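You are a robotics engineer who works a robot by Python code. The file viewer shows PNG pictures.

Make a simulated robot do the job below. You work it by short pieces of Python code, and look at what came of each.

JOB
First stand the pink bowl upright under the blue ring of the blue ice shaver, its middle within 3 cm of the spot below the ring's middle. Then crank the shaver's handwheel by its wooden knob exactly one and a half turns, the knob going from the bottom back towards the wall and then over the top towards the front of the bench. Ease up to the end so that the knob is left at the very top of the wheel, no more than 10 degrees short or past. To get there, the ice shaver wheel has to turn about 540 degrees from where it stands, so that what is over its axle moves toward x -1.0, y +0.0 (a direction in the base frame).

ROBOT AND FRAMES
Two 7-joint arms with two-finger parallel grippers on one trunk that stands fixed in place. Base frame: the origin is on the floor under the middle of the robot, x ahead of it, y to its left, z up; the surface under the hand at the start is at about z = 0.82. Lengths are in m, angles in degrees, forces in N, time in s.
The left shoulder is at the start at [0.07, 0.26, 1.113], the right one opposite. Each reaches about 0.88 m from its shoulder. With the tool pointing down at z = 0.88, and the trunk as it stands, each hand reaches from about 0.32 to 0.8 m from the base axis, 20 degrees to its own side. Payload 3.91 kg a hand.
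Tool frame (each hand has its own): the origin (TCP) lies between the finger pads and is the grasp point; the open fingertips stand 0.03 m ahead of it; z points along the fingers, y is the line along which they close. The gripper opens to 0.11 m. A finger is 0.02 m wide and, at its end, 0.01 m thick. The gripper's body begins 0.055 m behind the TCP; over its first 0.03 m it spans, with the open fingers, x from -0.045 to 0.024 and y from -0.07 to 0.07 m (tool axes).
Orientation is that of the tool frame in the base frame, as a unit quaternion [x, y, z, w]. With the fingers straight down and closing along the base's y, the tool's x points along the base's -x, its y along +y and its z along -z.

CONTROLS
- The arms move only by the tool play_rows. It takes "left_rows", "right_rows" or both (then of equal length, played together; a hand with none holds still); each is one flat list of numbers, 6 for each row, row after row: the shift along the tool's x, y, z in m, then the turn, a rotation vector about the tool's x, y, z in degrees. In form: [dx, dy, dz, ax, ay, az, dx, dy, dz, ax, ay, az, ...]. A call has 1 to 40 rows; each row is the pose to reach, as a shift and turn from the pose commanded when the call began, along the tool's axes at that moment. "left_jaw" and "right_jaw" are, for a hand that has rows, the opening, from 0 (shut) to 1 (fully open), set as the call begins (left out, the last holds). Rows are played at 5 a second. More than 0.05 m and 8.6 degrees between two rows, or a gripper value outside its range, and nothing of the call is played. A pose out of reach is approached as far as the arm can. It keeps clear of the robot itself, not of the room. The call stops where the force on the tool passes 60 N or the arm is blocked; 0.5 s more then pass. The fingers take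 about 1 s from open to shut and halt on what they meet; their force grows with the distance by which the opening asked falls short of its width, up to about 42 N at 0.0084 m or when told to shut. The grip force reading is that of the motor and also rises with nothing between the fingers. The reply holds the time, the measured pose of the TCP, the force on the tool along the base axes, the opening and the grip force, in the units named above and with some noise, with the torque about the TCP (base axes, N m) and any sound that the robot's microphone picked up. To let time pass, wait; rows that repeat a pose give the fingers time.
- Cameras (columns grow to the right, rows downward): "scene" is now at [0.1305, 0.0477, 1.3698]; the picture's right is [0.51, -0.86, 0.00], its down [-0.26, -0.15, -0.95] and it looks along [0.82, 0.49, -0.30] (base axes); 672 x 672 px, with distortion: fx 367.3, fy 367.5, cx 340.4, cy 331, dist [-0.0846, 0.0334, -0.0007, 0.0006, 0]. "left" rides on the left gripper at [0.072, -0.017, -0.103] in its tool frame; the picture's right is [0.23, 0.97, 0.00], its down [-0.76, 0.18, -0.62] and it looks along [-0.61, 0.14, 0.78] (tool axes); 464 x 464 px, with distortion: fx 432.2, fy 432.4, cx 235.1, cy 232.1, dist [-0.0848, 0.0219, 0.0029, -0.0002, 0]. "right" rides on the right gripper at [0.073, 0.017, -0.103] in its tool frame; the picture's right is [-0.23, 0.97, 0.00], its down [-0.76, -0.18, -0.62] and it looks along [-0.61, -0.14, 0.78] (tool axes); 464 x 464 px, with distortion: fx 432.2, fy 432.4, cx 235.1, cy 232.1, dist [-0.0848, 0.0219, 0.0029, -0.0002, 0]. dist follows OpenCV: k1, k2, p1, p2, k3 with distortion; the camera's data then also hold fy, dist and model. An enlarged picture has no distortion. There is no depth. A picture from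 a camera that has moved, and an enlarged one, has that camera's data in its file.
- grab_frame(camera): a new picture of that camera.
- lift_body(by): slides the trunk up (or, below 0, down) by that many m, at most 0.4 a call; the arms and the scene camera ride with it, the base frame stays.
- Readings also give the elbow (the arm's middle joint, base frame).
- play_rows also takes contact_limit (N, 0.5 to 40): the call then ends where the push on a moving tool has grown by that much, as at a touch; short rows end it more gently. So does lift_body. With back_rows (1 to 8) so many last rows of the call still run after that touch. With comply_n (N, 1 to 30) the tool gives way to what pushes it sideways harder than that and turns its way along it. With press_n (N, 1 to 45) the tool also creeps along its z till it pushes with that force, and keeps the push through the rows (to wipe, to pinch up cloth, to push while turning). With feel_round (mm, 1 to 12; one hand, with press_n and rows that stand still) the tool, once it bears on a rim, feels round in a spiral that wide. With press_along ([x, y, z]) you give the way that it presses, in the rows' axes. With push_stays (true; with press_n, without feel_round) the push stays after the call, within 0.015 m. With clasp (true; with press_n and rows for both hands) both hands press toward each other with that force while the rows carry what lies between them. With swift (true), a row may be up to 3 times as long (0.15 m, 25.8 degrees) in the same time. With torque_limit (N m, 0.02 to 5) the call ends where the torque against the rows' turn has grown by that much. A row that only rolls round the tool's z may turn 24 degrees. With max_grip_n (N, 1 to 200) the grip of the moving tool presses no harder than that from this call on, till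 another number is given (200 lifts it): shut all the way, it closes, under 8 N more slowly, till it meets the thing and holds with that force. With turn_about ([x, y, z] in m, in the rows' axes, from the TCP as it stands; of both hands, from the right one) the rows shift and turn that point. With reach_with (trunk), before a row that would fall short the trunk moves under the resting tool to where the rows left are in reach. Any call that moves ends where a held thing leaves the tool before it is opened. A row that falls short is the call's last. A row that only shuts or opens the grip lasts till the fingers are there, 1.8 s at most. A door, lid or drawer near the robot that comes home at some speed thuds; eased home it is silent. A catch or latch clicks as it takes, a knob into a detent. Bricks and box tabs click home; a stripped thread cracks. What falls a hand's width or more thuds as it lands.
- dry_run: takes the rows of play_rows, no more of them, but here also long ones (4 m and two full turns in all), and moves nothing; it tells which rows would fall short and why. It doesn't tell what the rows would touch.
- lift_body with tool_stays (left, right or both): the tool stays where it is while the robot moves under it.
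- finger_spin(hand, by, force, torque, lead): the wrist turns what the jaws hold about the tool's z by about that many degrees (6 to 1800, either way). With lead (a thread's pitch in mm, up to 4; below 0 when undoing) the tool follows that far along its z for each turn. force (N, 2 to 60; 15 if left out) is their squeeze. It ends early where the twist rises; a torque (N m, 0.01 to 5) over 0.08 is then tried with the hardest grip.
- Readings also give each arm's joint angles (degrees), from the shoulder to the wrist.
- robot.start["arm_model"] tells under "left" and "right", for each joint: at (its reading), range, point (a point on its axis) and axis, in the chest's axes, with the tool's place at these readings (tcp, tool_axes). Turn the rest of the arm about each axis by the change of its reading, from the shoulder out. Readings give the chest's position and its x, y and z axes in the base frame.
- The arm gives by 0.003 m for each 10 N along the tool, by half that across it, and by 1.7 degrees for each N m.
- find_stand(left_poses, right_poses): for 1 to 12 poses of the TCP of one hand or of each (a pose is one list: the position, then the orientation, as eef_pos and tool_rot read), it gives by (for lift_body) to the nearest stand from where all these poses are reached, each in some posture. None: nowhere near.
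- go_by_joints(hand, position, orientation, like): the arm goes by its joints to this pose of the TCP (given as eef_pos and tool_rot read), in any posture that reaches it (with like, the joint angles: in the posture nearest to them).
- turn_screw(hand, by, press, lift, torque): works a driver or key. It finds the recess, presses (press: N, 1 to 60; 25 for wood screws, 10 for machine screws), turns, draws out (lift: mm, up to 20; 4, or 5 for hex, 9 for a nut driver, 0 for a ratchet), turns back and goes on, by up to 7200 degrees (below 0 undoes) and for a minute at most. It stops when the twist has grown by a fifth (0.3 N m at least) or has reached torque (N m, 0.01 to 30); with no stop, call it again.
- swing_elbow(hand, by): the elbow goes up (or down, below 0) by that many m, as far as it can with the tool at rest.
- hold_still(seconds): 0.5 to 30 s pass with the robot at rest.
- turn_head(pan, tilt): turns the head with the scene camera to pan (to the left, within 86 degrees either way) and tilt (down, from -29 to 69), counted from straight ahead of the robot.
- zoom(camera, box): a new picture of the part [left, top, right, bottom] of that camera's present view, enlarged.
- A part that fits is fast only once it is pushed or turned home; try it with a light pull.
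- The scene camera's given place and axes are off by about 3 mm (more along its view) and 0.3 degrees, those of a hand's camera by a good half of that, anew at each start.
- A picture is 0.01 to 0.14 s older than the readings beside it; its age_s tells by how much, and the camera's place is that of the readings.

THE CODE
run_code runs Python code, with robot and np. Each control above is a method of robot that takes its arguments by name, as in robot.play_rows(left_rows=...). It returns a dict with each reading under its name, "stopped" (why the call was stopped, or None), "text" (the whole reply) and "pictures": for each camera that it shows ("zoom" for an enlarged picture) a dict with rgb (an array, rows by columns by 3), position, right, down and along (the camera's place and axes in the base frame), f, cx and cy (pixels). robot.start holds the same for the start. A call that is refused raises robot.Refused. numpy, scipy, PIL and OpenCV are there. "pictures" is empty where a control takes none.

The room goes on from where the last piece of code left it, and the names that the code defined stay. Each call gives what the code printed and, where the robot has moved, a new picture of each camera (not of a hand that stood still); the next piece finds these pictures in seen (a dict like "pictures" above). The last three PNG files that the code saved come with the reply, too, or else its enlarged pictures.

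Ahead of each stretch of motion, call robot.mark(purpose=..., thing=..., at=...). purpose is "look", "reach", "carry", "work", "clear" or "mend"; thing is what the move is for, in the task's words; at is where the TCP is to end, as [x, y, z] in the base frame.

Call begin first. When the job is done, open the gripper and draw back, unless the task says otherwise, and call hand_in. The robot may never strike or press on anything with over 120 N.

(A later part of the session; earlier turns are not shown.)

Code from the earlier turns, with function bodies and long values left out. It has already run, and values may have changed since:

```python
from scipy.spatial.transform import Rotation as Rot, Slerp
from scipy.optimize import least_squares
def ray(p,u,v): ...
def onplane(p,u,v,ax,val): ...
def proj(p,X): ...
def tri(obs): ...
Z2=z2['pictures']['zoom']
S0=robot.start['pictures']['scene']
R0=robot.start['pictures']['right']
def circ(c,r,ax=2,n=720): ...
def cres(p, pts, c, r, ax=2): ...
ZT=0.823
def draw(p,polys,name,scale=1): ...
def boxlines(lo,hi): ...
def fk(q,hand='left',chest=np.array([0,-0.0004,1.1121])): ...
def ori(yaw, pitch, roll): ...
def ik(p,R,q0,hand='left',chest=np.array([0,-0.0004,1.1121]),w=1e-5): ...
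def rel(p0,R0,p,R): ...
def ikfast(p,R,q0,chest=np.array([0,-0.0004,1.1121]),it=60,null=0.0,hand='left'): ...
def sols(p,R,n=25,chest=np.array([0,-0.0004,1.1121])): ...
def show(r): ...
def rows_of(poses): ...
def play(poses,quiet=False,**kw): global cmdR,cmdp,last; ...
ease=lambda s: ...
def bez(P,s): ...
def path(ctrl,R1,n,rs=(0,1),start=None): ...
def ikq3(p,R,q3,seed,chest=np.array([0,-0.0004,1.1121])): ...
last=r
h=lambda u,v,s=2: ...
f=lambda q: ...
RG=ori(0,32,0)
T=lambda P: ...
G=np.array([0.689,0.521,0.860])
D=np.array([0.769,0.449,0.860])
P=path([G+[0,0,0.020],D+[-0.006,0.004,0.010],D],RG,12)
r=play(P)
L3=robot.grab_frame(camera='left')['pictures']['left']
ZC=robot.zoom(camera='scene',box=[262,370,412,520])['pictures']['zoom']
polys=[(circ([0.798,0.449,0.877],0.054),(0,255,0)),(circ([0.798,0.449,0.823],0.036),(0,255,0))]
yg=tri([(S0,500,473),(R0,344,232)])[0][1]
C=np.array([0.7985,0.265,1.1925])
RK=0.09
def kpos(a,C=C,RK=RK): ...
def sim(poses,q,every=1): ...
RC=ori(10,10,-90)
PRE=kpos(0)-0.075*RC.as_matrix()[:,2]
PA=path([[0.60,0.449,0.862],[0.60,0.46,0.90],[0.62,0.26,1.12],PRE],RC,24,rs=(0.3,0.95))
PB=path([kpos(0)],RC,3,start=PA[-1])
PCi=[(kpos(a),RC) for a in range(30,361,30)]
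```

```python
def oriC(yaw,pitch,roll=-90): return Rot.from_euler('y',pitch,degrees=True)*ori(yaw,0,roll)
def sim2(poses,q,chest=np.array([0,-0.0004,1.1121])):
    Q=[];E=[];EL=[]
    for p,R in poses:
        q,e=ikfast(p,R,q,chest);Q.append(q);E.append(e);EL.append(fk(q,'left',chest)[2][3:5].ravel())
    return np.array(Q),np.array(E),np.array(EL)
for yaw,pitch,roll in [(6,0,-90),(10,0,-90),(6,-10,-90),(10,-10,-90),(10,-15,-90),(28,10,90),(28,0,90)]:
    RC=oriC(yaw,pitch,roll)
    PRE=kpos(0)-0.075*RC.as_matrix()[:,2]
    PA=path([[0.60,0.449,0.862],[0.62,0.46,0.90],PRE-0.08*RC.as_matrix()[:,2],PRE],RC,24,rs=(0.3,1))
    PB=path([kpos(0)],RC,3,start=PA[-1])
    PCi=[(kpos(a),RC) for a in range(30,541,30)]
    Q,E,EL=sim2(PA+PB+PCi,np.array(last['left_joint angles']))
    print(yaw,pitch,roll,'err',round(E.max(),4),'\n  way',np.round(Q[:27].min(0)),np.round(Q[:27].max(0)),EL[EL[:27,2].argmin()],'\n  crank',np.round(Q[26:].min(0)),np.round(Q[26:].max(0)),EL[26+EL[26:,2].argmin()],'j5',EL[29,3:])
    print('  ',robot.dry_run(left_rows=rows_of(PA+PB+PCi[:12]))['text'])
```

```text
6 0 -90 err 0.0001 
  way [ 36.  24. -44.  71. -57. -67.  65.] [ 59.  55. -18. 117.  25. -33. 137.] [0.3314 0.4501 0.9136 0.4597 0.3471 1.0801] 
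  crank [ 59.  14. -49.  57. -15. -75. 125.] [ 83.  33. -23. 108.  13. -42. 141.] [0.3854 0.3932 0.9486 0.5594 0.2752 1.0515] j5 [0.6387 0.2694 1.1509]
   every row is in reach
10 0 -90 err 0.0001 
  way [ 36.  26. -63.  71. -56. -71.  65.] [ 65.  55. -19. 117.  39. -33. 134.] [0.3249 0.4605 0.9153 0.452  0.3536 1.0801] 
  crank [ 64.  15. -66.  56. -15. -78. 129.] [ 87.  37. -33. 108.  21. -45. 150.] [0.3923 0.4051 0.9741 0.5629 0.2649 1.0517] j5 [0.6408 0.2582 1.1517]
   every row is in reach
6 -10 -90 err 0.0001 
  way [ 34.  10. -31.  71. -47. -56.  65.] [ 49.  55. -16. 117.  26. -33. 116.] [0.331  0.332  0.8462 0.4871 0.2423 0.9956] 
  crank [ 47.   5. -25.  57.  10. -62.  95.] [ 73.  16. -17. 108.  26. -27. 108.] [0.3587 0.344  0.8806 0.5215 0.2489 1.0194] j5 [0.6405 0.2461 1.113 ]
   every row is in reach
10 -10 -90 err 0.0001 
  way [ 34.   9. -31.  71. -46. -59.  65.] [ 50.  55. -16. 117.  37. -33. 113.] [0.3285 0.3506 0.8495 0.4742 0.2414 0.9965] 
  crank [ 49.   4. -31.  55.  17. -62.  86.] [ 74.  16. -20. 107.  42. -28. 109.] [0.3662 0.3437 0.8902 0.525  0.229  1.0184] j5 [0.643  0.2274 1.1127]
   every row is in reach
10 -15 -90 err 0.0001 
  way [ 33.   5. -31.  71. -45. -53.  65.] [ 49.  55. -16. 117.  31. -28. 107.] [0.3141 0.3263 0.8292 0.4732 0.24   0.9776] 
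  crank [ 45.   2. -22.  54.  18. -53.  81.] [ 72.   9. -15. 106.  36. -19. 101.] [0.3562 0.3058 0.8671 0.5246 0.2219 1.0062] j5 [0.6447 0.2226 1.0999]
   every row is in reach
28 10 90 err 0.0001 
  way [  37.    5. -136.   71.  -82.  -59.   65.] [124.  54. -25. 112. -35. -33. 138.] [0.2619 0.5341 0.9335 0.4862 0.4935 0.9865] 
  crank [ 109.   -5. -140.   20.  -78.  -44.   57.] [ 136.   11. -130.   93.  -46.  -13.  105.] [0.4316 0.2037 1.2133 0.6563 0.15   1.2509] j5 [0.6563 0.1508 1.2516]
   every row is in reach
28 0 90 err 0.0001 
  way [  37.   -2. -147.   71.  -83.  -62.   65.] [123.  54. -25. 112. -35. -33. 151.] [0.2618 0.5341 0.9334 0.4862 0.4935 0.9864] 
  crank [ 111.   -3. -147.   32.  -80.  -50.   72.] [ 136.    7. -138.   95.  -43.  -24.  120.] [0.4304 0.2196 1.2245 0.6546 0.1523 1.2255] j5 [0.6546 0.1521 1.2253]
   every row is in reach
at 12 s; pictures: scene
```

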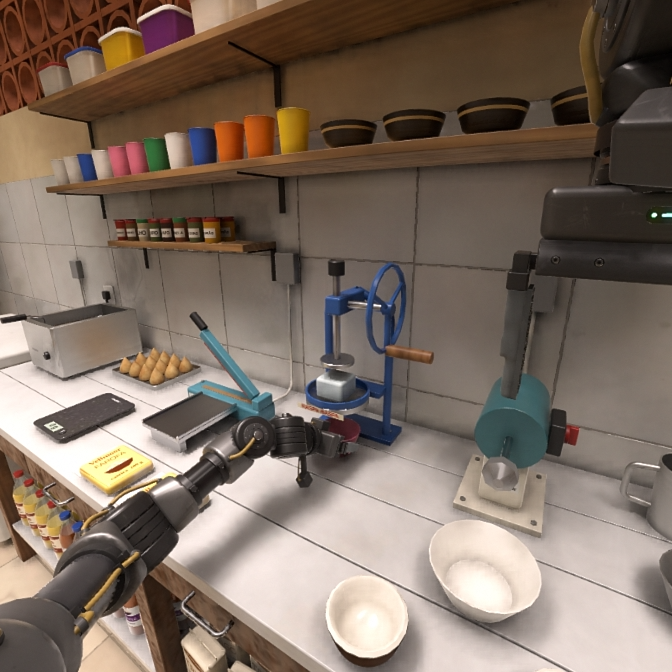

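```python
RC=oriC(7,3);zc=RC.as_matrix()[:,2]
PRE=kpos(0)-0.08*zc+[0,0,0.008]
PA=path([[0.60,0.449,0.862],[0.60,0.46,0.92],PRE-0.09*zc+[0,0.01,0.015],PRE],RC,24,rs=(0.34,1))
PB=path([kpos(0)],RC,3,start=PA[-1])
PCi=[(kpos(a),RC) for a in range(30,541,30)]
Q,E,EL=sim2(PA+PB+PCi,np.array(last['left_joint angles']))
print(E.max(),np.round(Q.min(0)),np.round(Q.max(0)),EL[EL[:,2].argmin()])
d=robot.dry_run(left_rows=rows_of(PA+PB+PCi[:12]));print(d['text'])
if 'every row is in reach' in d['text'] and EL[:,2].min()>0.92:
    robot.mark(purpose='clear',thing='pink bowl',at=[0.66,0.447,0.88])
    r=play([(D,RG)],left_jaw=1.0)
    if r['left_width']>0.107:
        robot.mark(purpose='reach',thing='wooden knob of the handwheel',at=[float(a) for a in kpos(0)])
        r=play(PA)
```

```text
9.478677121307555e-05 [ 37.  19. -68.  56. -75. -76.  65.] [ 92.  56. -21. 118.   3. -33. 169.] [0.261  0.535  0.934  0.485  0.494  0.9879]
every row is in reach
t 12.2 stopped None
  left_eef_pos [0.7687, 0.4491, 0.8579]
  left_tool_rot [-0.001, 0.875, -0.001, 0.484]
  left_ft_force [-0.5, 0.5, -0.8]
  left_mean force [-0.08, -0.33, 0.32]
  left_wrist_torque [0.0, -0.03, 0.01]
  left_width 0.11
  left_finger_force 0.1
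  left_joint angles [49.7, 41.4, -31.7, 70.4, -35.0, -32.7, 64.1]
  left_elbow [0.3105, 0.5, 0.9445]
  chest position [0.0001, -0.0003, 1.1123]
["left joints allow a turn about the tool's z of: [300.0, -340.0]"]
  err [-0.0003  0.0001 -0.0021] [-0.1558  0.1023  0.0447]
Traceback (most recent call last):
  File "code20", line 15, in <module>
    r=play(PA)
  File "code9", line 16, in play
    r=robot.play_rows(left_rows=rows_of(poses),**kw);last=r
Refused: row 15 steps farther than a row can; nothing moved
at 12 s; pictures: scene, left
```

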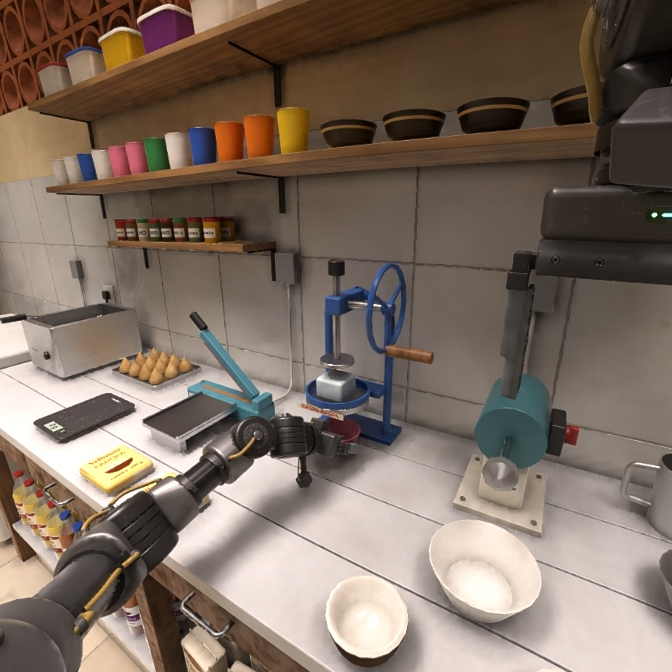

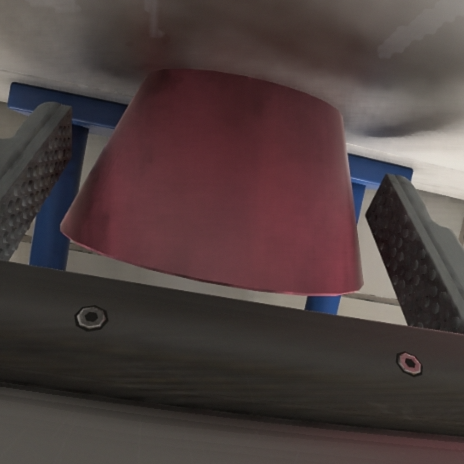

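```python
RC=oriC(7,1);zc=RC.as_matrix()[:,2]
PRE=kpos(0)-0.08*zc+[0,0,0.008]
PA=path([[0.60,0.449,0.864],[0.60,0.46,0.92],PRE-0.09*zc+[0,0.01,0.015],PRE],RC,27,rs=(0.33,1))
PB=path([kpos(0)],RC,3,start=PA[-1])
PCi=[(kpos(a),RC) for a in range(45,541,45)]
Q,E,EL=sim2(PA+PB+PCi,np.array(last['left_joint angles']))
print(E.max(),np.round(Q.min(0)),np.round(Q.max(0)),EL[EL[:,2].argmin()])
print(max(np.degrees((a[1].inv()*b[1]).magnitude()) for a,b in zip(PA[:-1],PA[1:])))
d=robot.dry_run(left_rows=rows_of(PA+PB+PCi[:8]));print(d['text'])
if 'every row is in reach' in d['text'] and EL[:,2].min()>0.92:
    r=play(PA)
```

```text
9.620897392021368e-05 [ 37.  18. -64.  57. -70. -75.  65.] [ 89.  56. -20. 119.  18. -33. 159.] [0.2692 0.5292 0.9342 0.4946 0.4932 0.9859]
7.938927157342959
every row is in reach
t 18.0 stopped None
  left_eef_pos [0.7193, 0.2554, 1.1125]
  left_tool_rot [0.533, -0.473, 0.465, -0.525]
  left_ft_force [0.8, -0.7, -0.6]
  left_wrist_torque [0.0, 0.0, -0.04]
  left_width 0.11
  left_finger_force 0.1
  left_joint angles [65.0, 36.2, -58.7, 106.9, 20.1, -69.7, 136.7]
  left_elbow [0.3686, 0.4625, 0.9942]
  chest position [0.0002, -0.0005, 1.1125]
["left joints allow a turn about the tool's z of: [360.0, -120.0]"]
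  err [0.0002 0.0001 0.0006] [-0.057  -0.0848 -0.1185]
at 18 s; pictures: scene, left
```

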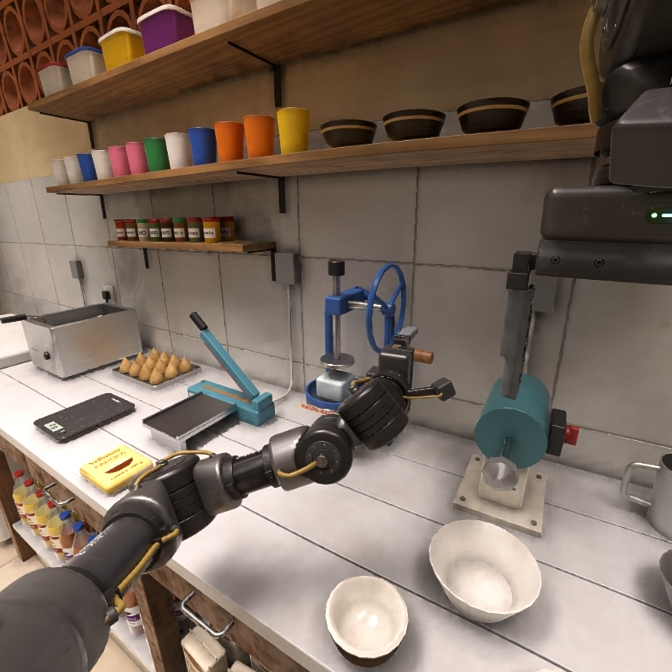

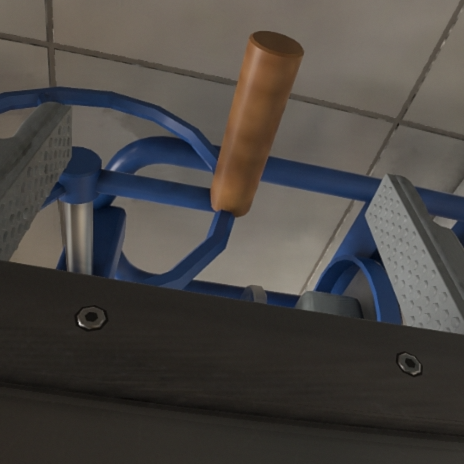

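```python
L4=seen['left']
ZK=robot.zoom(camera='left',box=[150,20,360,230])['pictures']['zoom']
ZU=robot.zoom(camera='left',box=[10,130,160,280])['pictures']['zoom']
def wheelpolys(C,RK,a=0):
    k=kpos(a,C,RK)
    return [(circ([k[0],0.2335,k[2]],0.012,1),(0,255,0)),(circ([k[0],0.3235,k[2]],0.012,1),(0,255,0)),(circ([C[0],0.32,C[2]],0.014,1),(255,255,0)),(circ([C[0],0.329,C[2]],RK,1),(255,0,0)),(np.array([[C[0],0.30,C[2]],[C[0],0.45,C[2]]]),(255,0,255)),(np.array([[C[0],0.329,C[2]],[k[0],0.329,k[2]]]),(0,255,255))]
polys=wheelpolys(C,RK)
draw(ZK,polys,'k.png',2);draw(ZU,polys,'u.png',2);draw(Z2,polys,'z2.png',1.5)
```

```text
at 18 s; pictures: k.png, u.png, z2.png
```

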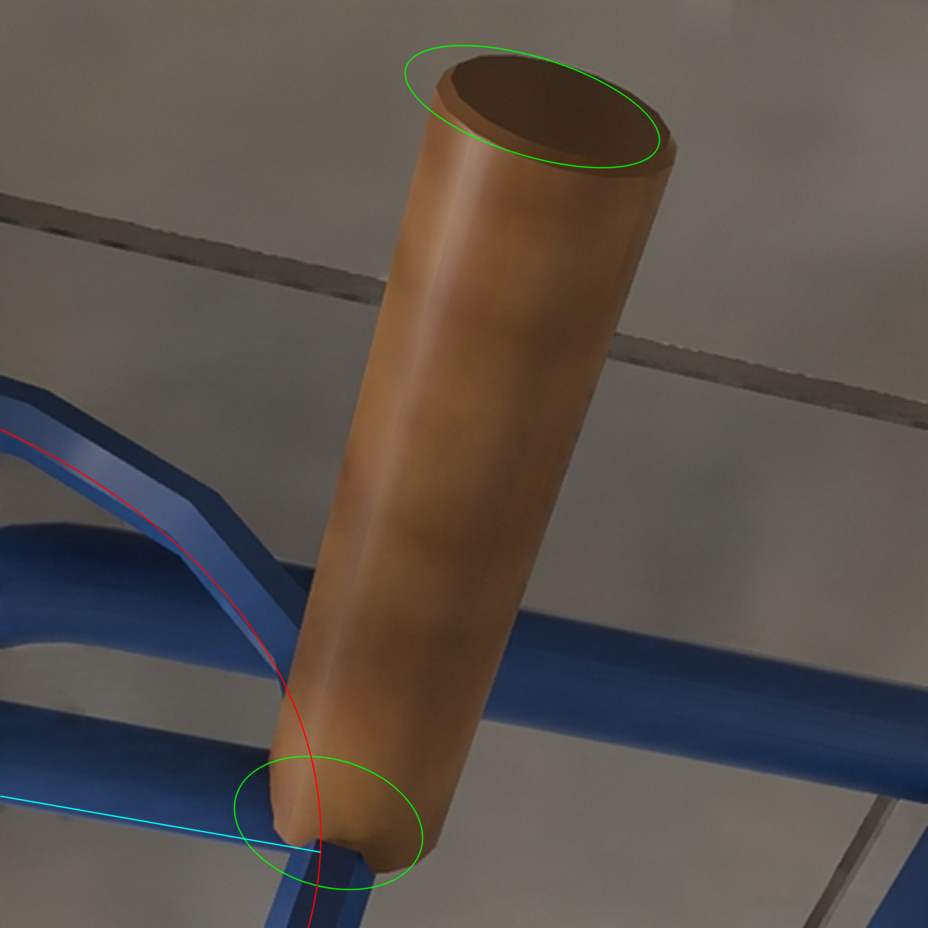

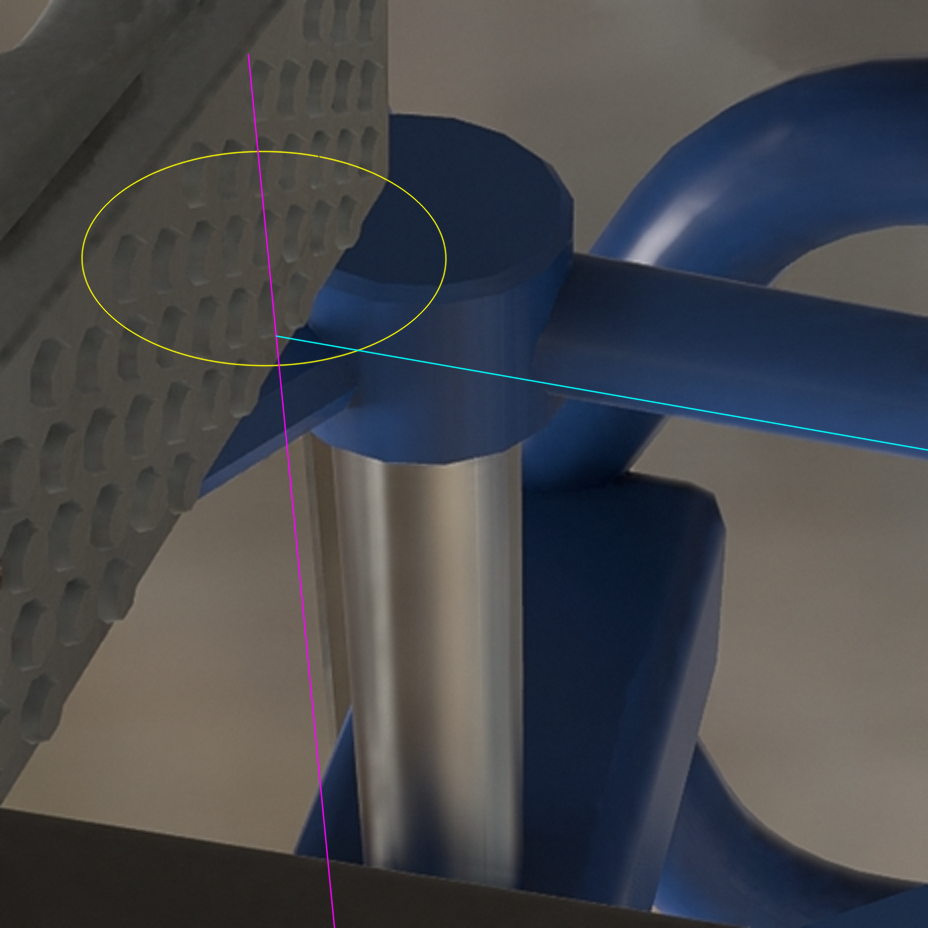

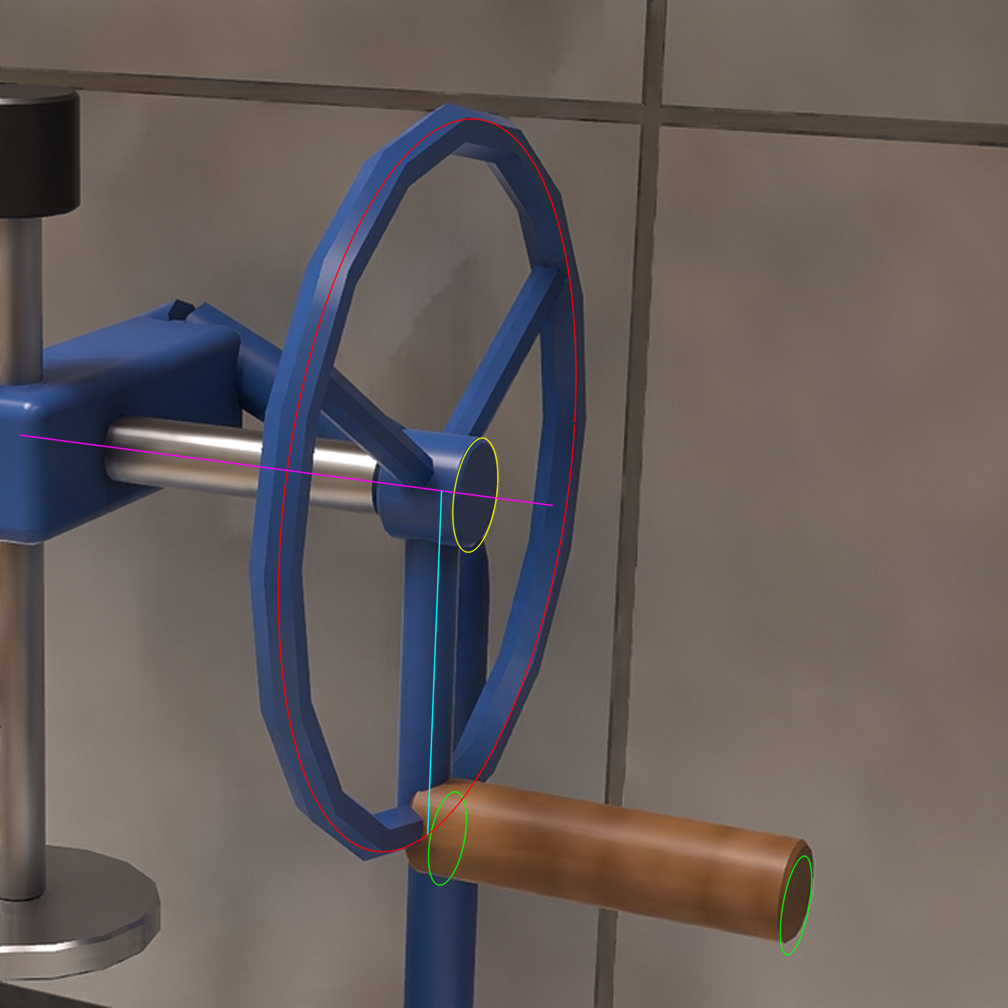

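```python
print('knob end',tri([(Z2,531,594),(ZK,*h(560,108))]))
print('hub face',tri([(Z2,316.5,327.5),(ZU,*h(405,200))]))
hubU=[h(*a) for a in [(395,117),(470,124),(530,155),(561,195),(561,240),(530,268),(480,283),(420,286),(370,280),(338,268)]]
hubS=[(320,291),(328,298),(331,320),(328,345),(320,360),(312,364),(304,355),(302,335),(305,310),(312,295)]
f=lambda q: cres(ZU,hubU,q[:3],q[3],1)+[0.5*a for a in cres(Z2,hubS,q[:3],q[3],1)]
s=least_squares(f,[0.812,0.327,1.19,0.013]);print('hub',s.x,np.abs(s.fun).max());HUB=s.x
knK=[h(*a) for a in [(452,80),(462,60),(500,55),(555,62),(610,82),(650,107),(669,135),(660,157),(622,163),(565,155),(510,133),(468,106)]]
knS=[(535,560),(541,566),(542,585),(539,610),(532,625),(526,627),(521,617),(521,597),(524,577),(529,564)]
f=lambda q: cres(ZK,knK,q[:3],q[3],1)+[0.3*a for a in cres(Z2,knS,q[:3],q[3],1)]
s=least_squares(f,[0.812,0.237,1.10,0.011]);print('knob',s.x,np.abs(s.fun).max());KN=s.x
def wheelpolys(C,RK,a=0):
    k=kpos(a,C,RK);yw=HUB[1]+0.011
    return [(circ([k[0],KN[1],k[2]],0.0115,1),(0,255,0)),(circ([k[0],yw,k[2]],0.012,1),(0,255,0)),(circ([C[0],HUB[1],C[2]],0.013,1),(255,255,0)),(circ([C[0],yw,C[2]],RK,1),(255,0,0)),(np.array([[C[0],HUB[1],C[2]],[C[0],0.45,C[2]]]),(255,0,255))]+[(np.array([[C[0],yw,C[2]],kpos(a+b,np.array([C[0],yw,C[2]]),RK)]),(0,255,255)) for b in (0,120,240)]
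C=np.array([HUB[0],0.27,HUB[2]])
polys=wheelpolys(C,0.09)
draw(L4,polys,'k.png',2);draw(ZU,polys,'u.png',2);draw(Z2,polys,'z2.png',1.5)
```

```text
knob end (array([0.8221, 0.2409, 1.0963]), [np.float64(0.0009088453003261315), np.float64(0.0009088453003261608)])
hub face (array([0.82  , 0.329 , 1.1875]), [np.float64(0.00019143740368236627), np.float64(0.0001914374036825722)])
hub [0.8208 0.3294 1.1867 0.0132] 0.0012469325244220475
knob [0.8119 0.2379 1.0977 0.0115] 0.0017420488425461966
at 18 s; pictures: k.png, u.png, z2.png
```

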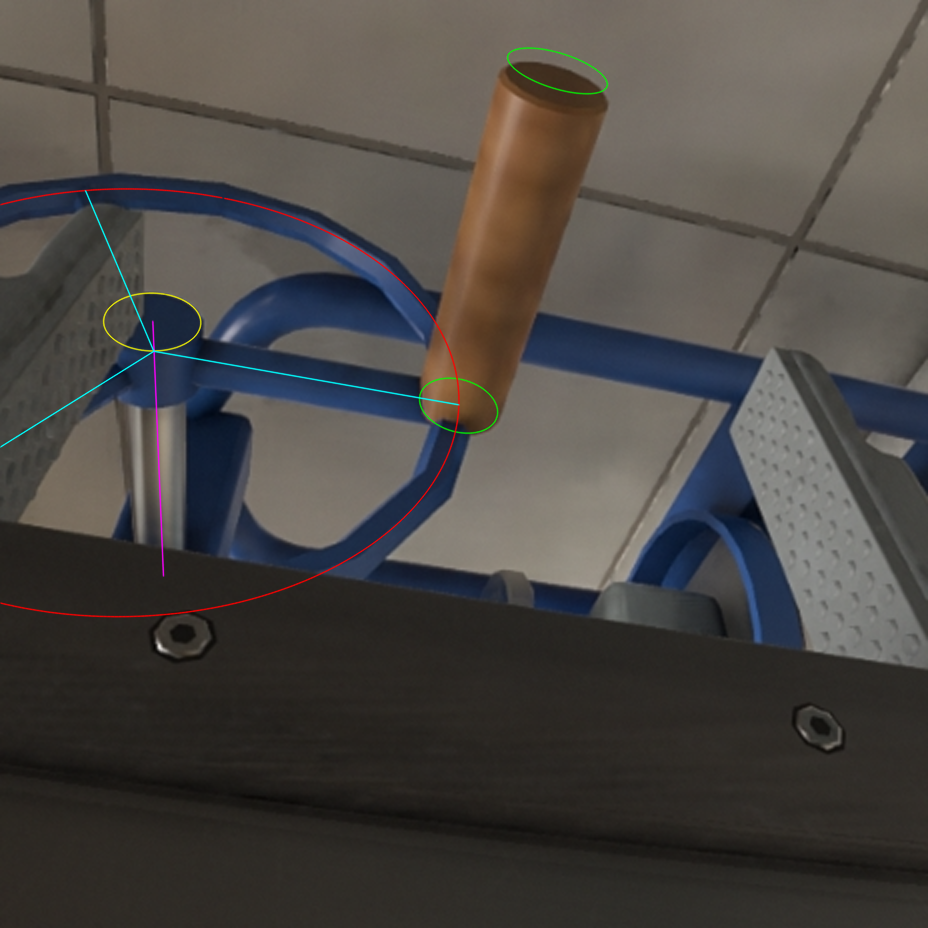

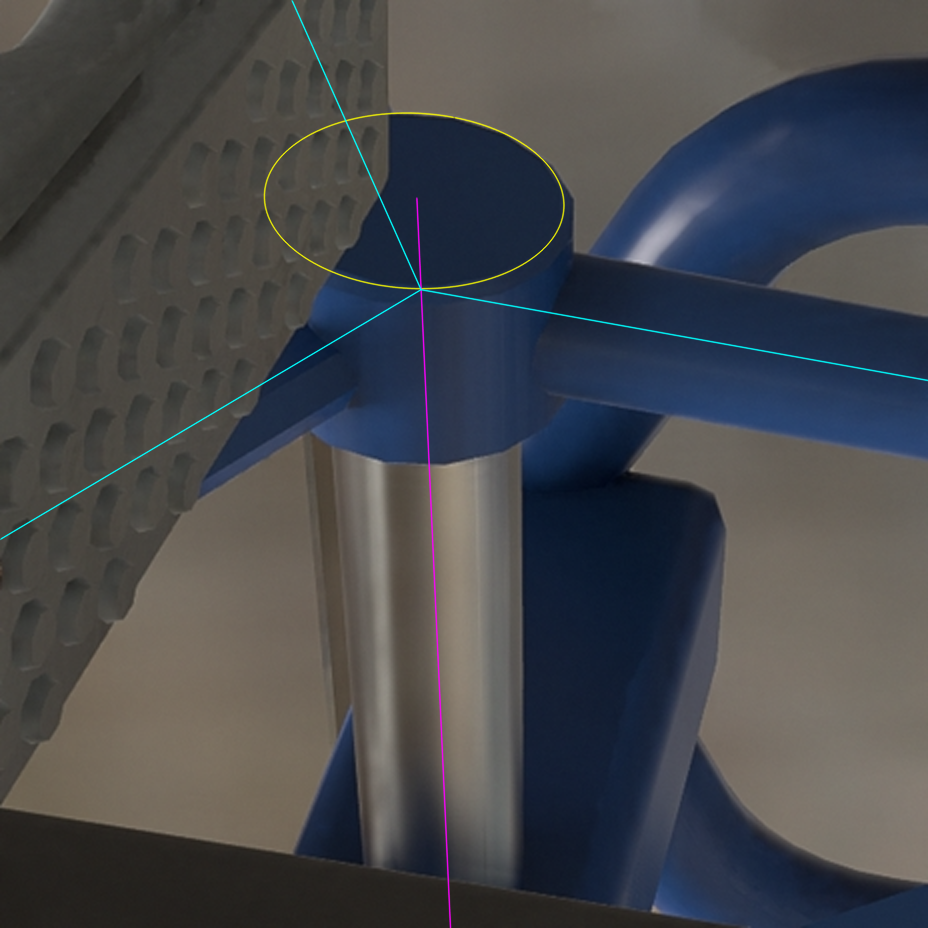

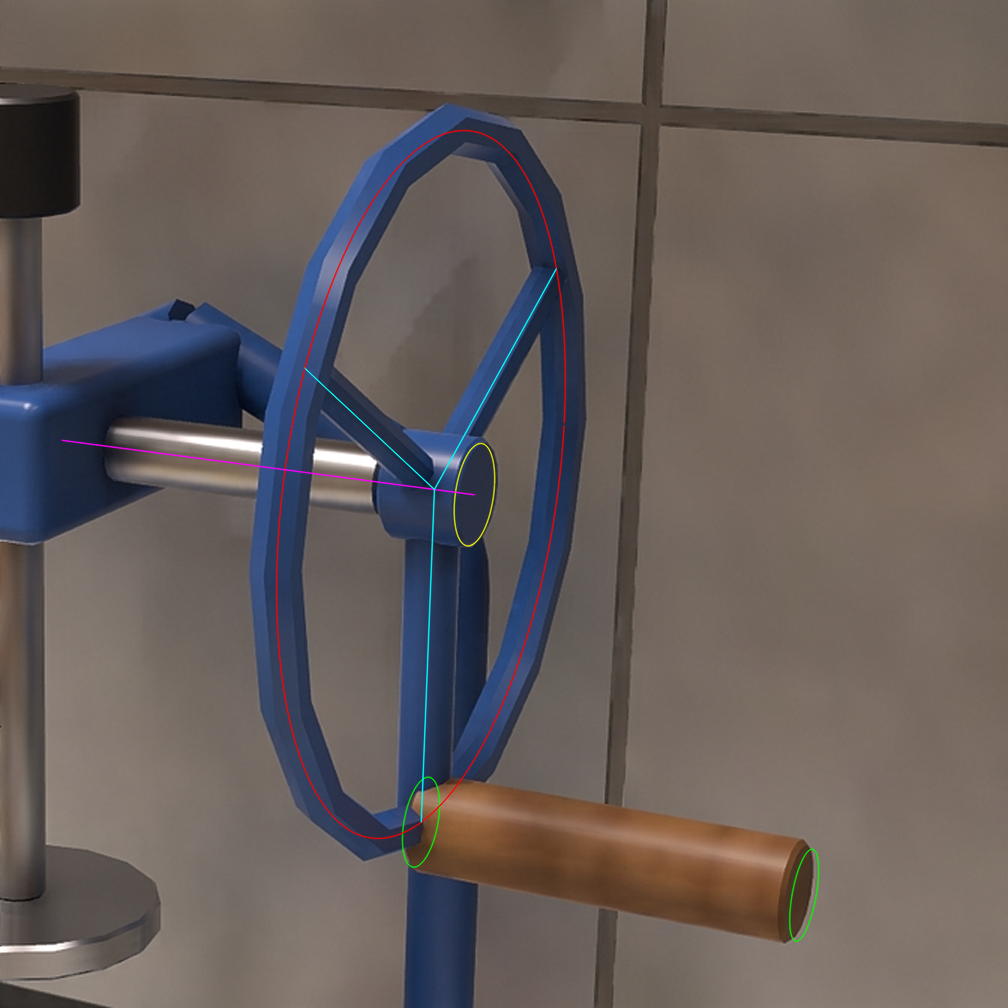

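```python
C=np.array([0.820,0.271,1.1868]);RK=0.09
K0=kpos(0,C,RK)
PB=path([K0-0.05*zc,K0],RC,8)
PCi=[(kpos(a,C,RK),RC) for a in range(20,541,20)]
d=robot.dry_run(left_rows=rows_of(PB+PCi));print(d['text'])
if 'every row is in reach' in d['text']:
    robot.mark(purpose='reach',thing='wooden knob of the handwheel',at=[float(a) for a in K0])
    r=play(PB,left_jaw=0.45)
    L5=robot.grab_frame(camera='left')['pictures']['left']
    KN[1]=0.2405
    draw(L5,wheelpolys(C,RK),'k.png',2)
```

```text
every row is in reach
t 20.1 stopped None
  left_eef_pos [0.8208, 0.2717, 1.0958]
  left_tool_rot [0.533, -0.473, 0.465, -0.525]
  left_ft_force [0.0, -1.3, 0.1]
  left_wrist_torque [0.03, -0.02, 0.05]
  left_width 0.0796
  left_finger_force 0.0
  left_joint angles [66.9, 28.3, -53.5, 81.8, 10.0, -52.0, 141.0]
  left_elbow [0.3933, 0.4169, 0.9956]
  chest position [0.0001, -0.0005, 1.1121]
["left joints allow a turn about the tool's z of: [360.0, -120.0]"]
  err [ 0.0008  0.0007 -0.001 ] [-0.057  -0.0848 -0.1185]
at 20 s; pictures: scene, left, k.png
```

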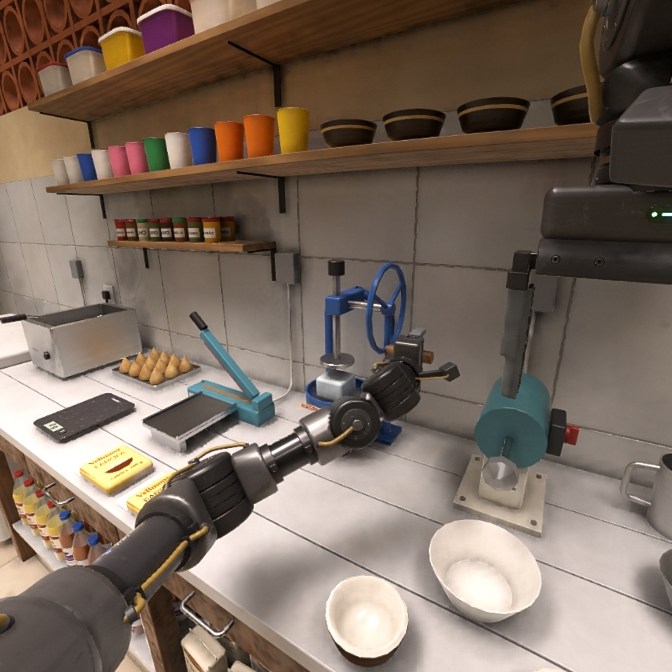

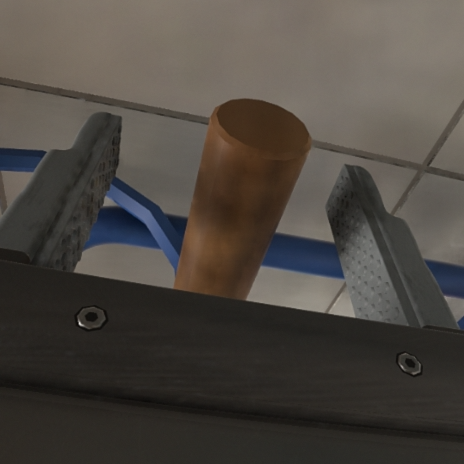

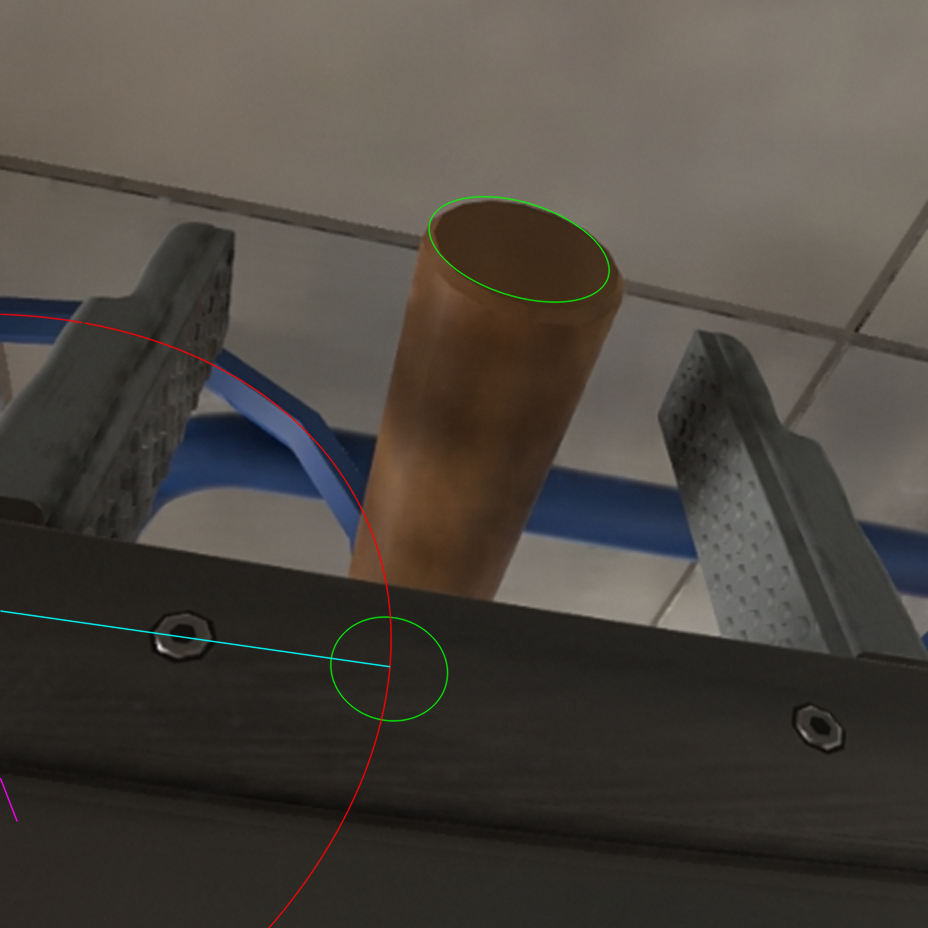

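```python
print(tri([(ZK,*h(560,108)),(L5,*h(521,250))]),tri([(ZK,*h(560,108)),(L5,*h(521,250)),(Z2,531,594)]))
r=play([(K0,RC)],left_jaw=0.0,max_grip_n=25)
```

```text
(array([0.8199, 0.241 , 1.0964]), [np.float64(0.00010748426618486463), np.float64(0.000107484266184616)]) (array([0.8194, 0.2403, 1.0969]), [np.float64(0.0007186437696175549), np.float64(0.0004845132494078664), np.float64(0.0011956078003167213)])
t 23.9 stopped None
  left_eef_pos [0.8196, 0.2719, 1.0945]
  left_tool_rot [0.534, -0.474, 0.464, -0.524]
  left_ft_force [-3.2, -1.6, -3.8]
  left_mean force [-1.07, -0.26, -0.57]
  left_wrist_torque [-0.06, -0.07, -0.13]
  left_width 0.0261
  left_finger_force 25.9
  left_joint angles [66.6, 28.4, -53.0, 82.1, 9.6, -52.1, 140.8]
  left_elbow [0.3942, 0.4158, 0.9953]
  chest position [0.0012, 0.0007, 1.1136]
["left joints allow a turn about the tool's z of: [360.0, -120.0]"]
  err [-0.0004  0.0009 -0.0023] [-0.071   0.144  -0.1184]
at 24 s; pictures: scene, left
```

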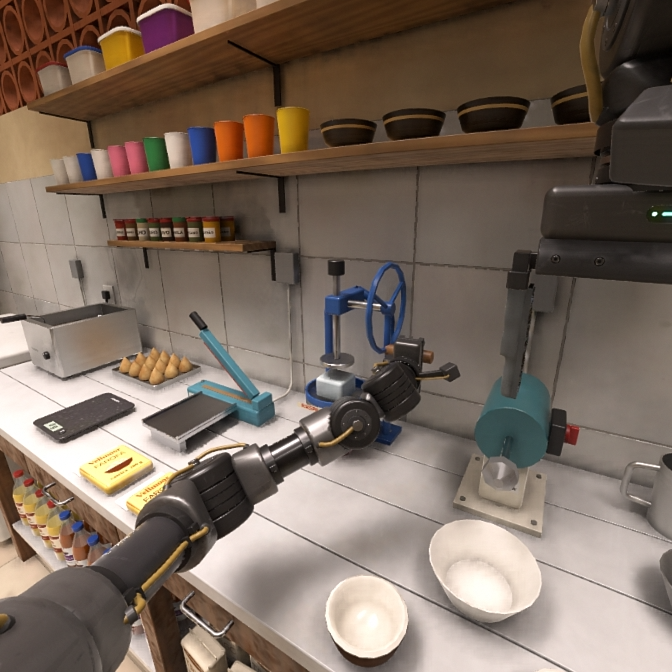

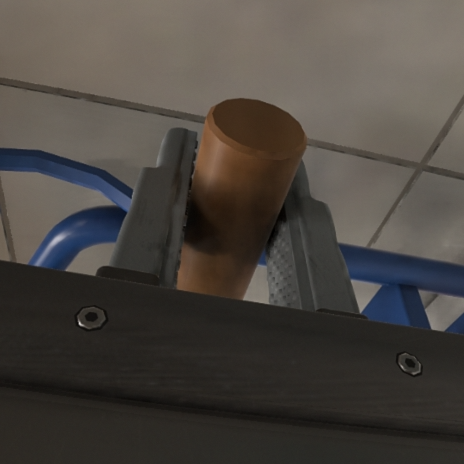

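```python
L6=seen['left']
C=np.array([0.820,0.2715,1.1853])
robot.mark(purpose='work',thing='ice shaver handwheel',at=[float(a) for a in kpos(540,C,RK)])
def arc(a0,a1,step=11,up=3,down=3):
    n=int(np.ceil((a1-a0)/step+(up+down)/2))
    w=np.array([min(1,(i+.5)/up,(n-i-.5)/down) for i in range(n)])
    return a0+(a1-a0)*np.cumsum(w)/w.sum()
A=arc(0,90,10);print(A)
r=play([(kpos(a,C,RK),RC) for a in A])
ZS=robot.zoom(camera='scene',box=[300,235,470,405])['pictures']['zoom']
```

```text
[ 1.6667  6.6667 15.     25.     35.     45.     55.     65.     75.     83.3333 88.3333 90.    ]
t 26.9 stopped None
  left_eef_pos [0.9132, 0.2717, 1.1823]
  left_tool_rot [0.533, -0.472, 0.465, -0.526]
  left_ft_force [6.1, -0.8, -6.7]
  left_wrist_torque [0.16, -0.3, 0.05]
  left_width 0.0261
  left_finger_force 26.6
  left_joint angles [83.2, 15.3, -49.8, 46.7, -0.8, -36.5, 141.5]
  left_elbow [0.4384, 0.3355, 1.0891]
  chest position [0.0013, -0.0005, 1.1133]
["left joints allow a turn about the tool's z of: [360.0, -220.0]"]
  err [ 0.0032  0.0002 -0.003 ] [-0.049  -0.1993 -0.0042]
at 27 s; pictures: scene, left, 063_zoom.png
```

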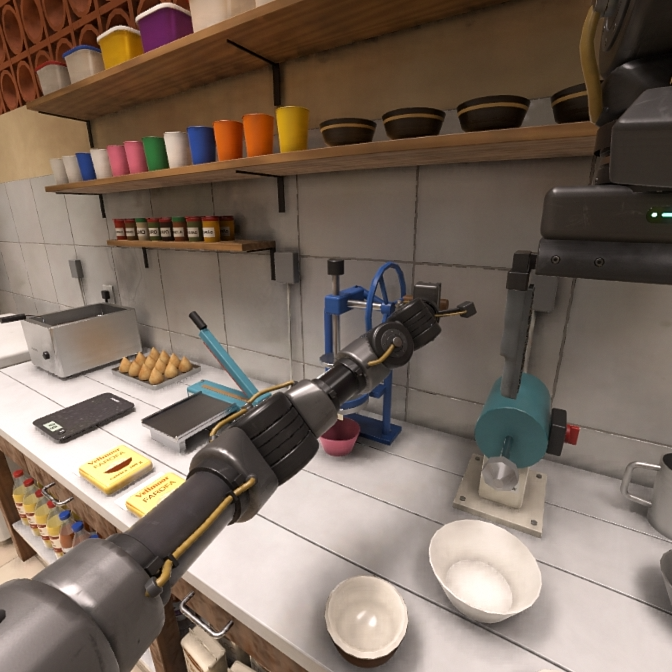

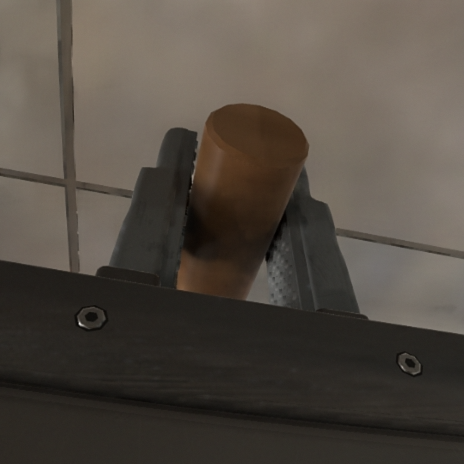

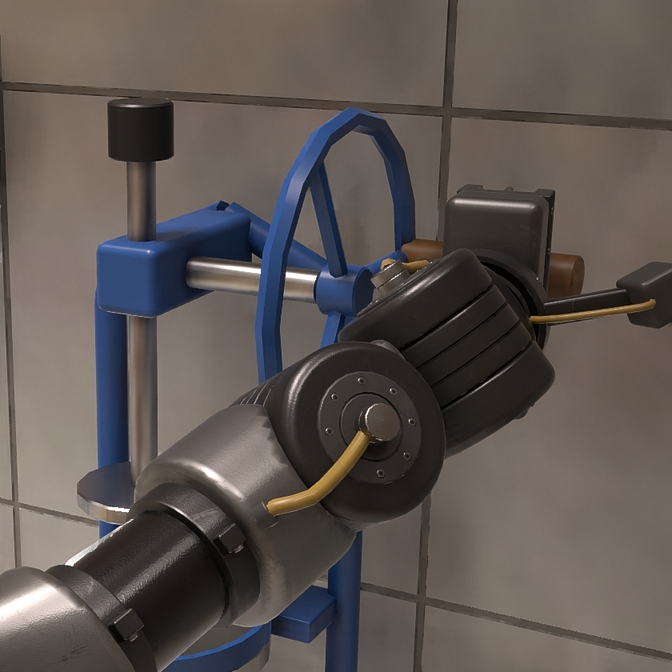

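```python
L7=seen['left']
C=np.array([0.8205,0.2715,1.1860])
A=arc(90,270,11,2,2)
r=play([(kpos(a,C,RK),RC) for a in A],max_grip_n=20)
ZS=robot.zoom(camera='scene',box=[300,235,470,405])['pictures']['zoom']
```

```text
t 31.1 stopped None
  left_eef_pos [0.7234, 0.2712, 1.1949]
  left_tool_rot [0.531, -0.468, 0.468, -0.529]
  left_ft_force [-9.1, 0.5, 4.4]
  left_wrist_torque [0.19, -0.25, 0.03]
  left_width 0.0257
  left_finger_force 20.8
  left_joint angles [67.2, 32.0, -38.6, 104.2, -11.1, -71.5, 147.9]
  left_elbow [0.3837, 0.4431, 1.0094]
  chest position [-0.0032, 0.0003, 1.1134]
["left joints allow a turn about the tool's z of: [360.0, -130.0]"]
  err [-0.0071 -0.0003  0.0089] [-0.1204 -0.8926  0.1108]
at 31 s; pictures: scene, right, left, 066_zoom.png
```

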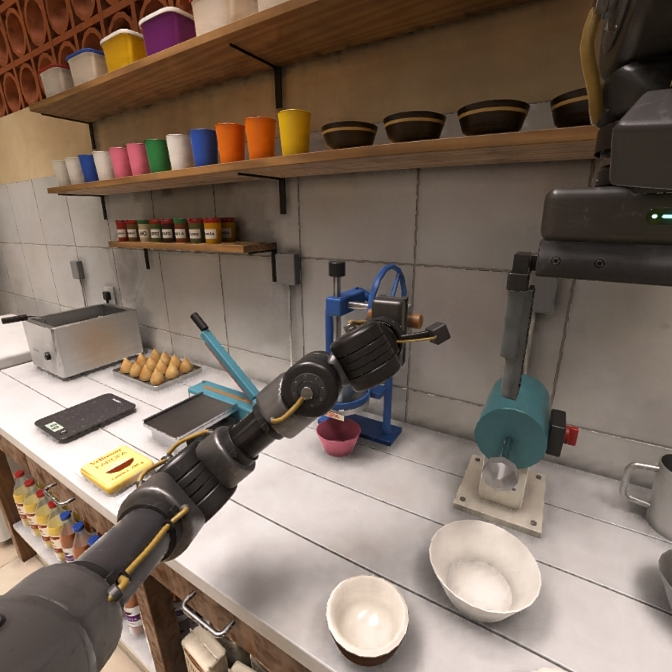

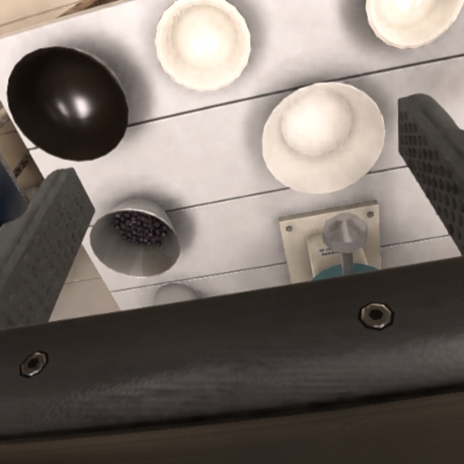

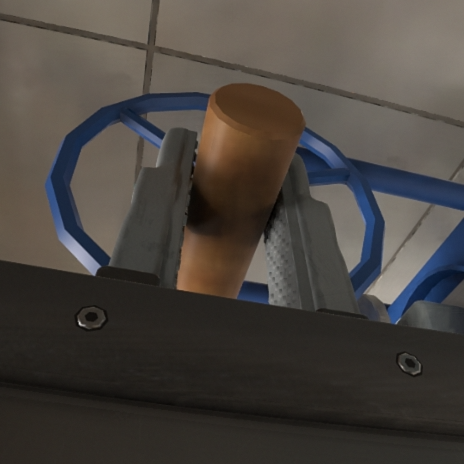

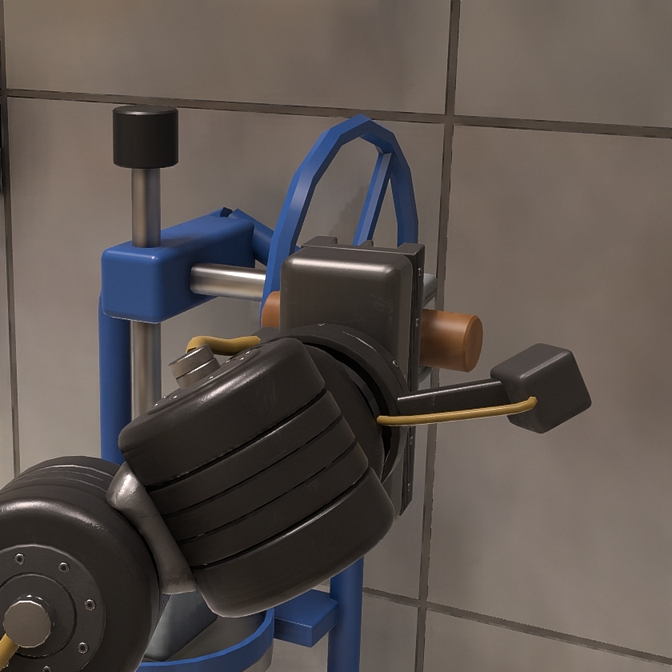

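```python
L8=seen['left']
for L,uv in ((L6,(257,125)),(L7,(258,130)),(L8,(258,108))):
    k=onplane(L,*uv,1,0.241);print(k,np.degrees(np.arctan2(k[0]-0.82,-(k[2]-1.1865)))%360,np.hypot(k[0]-0.82,k[2]-1.1865))
C=np.array([0.8195,0.2715,1.1860])
A=arc(270,542,11,2,7);print(np.round(A))
r=play([(kpos(a,C,RK),RC) for a in A])
ZS=robot.zoom(camera='scene',box=[320,215,470,365])['pictures']['zoom']
```

```text
[0.8182 0.241  1.0959] 358.8704521794508 0.09065488122713973
[0.9083 0.241  1.1862] 89.81318768897245 0.08831451804884732
[0.7308 0.241  1.1955] 264.2673425399095 0.08960416499624155
[273. 281. 291. 302. 313. 323. 334. 345. 355. 366. 377. 387. 398. 409. 419. 430. 441. 451. 462. 473. 483. 494. 505. 515. 523. 530. 535. 539. 541. 542.]
t 37.5 stopped None
  left_eef_pos [0.8203, 0.2713, 1.2748]
  left_tool_rot [0.534, -0.473, 0.463, -0.526]
  left_ft_force [5.0, -0.9, -7.6]
  left_wrist_torque [0.24, -0.21, 0.12]
  left_width 0.0258
  left_finger_force 21.5
  left_joint angles [83.2, 23.1, -39.9, 75.0, -16.3, -59.1, 146.6]
  left_elbow [0.4255, 0.391, 1.0948]
  chest position [0.0015, 0.0015, 1.1132]
["left joints allow a turn about the tool's z of: [360.0, -140.0]"]
  err [ 0.0039 -0.0002 -0.0011] [0.0524 0.0364 0.1093]
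at 37 s; pictures: scene, right, left, 069_zoom.png
```

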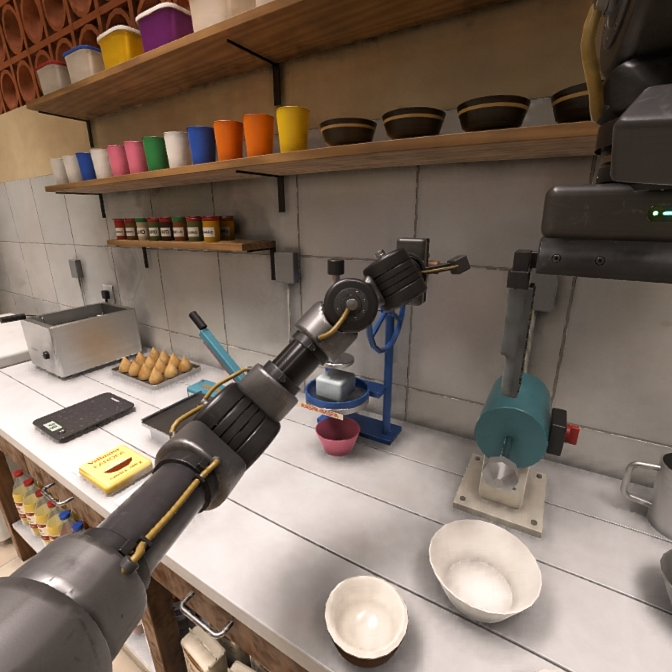

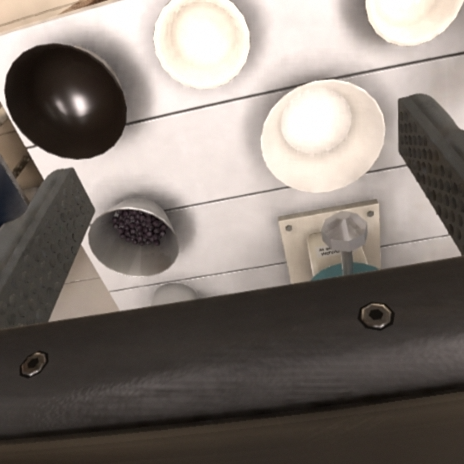

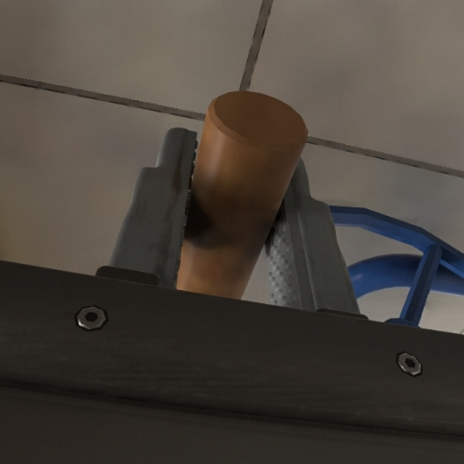

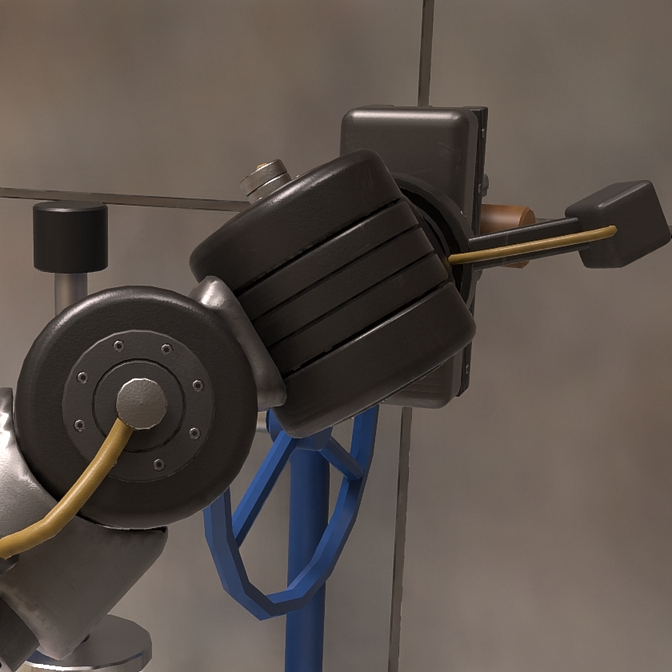

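```python
L9=seen['left']
k=onplane(L9,259,117,1,0.241);a=np.degrees(np.arctan2(k[0]-0.8197,-(k[2]-1.1865)))%360;print(k,a+360)
Cw=np.array([0.820,0.27,1.1866])
draw(L9,wheelpolys(Cw,RK,a),'k.png',1.5);draw(ZS,wheelpolys(Cw,RK,a),'s.png',1)
```

```text
[0.8174 0.241  1.2759] 541.4852435537805
at 37 s; pictures: k.png, s.png
```

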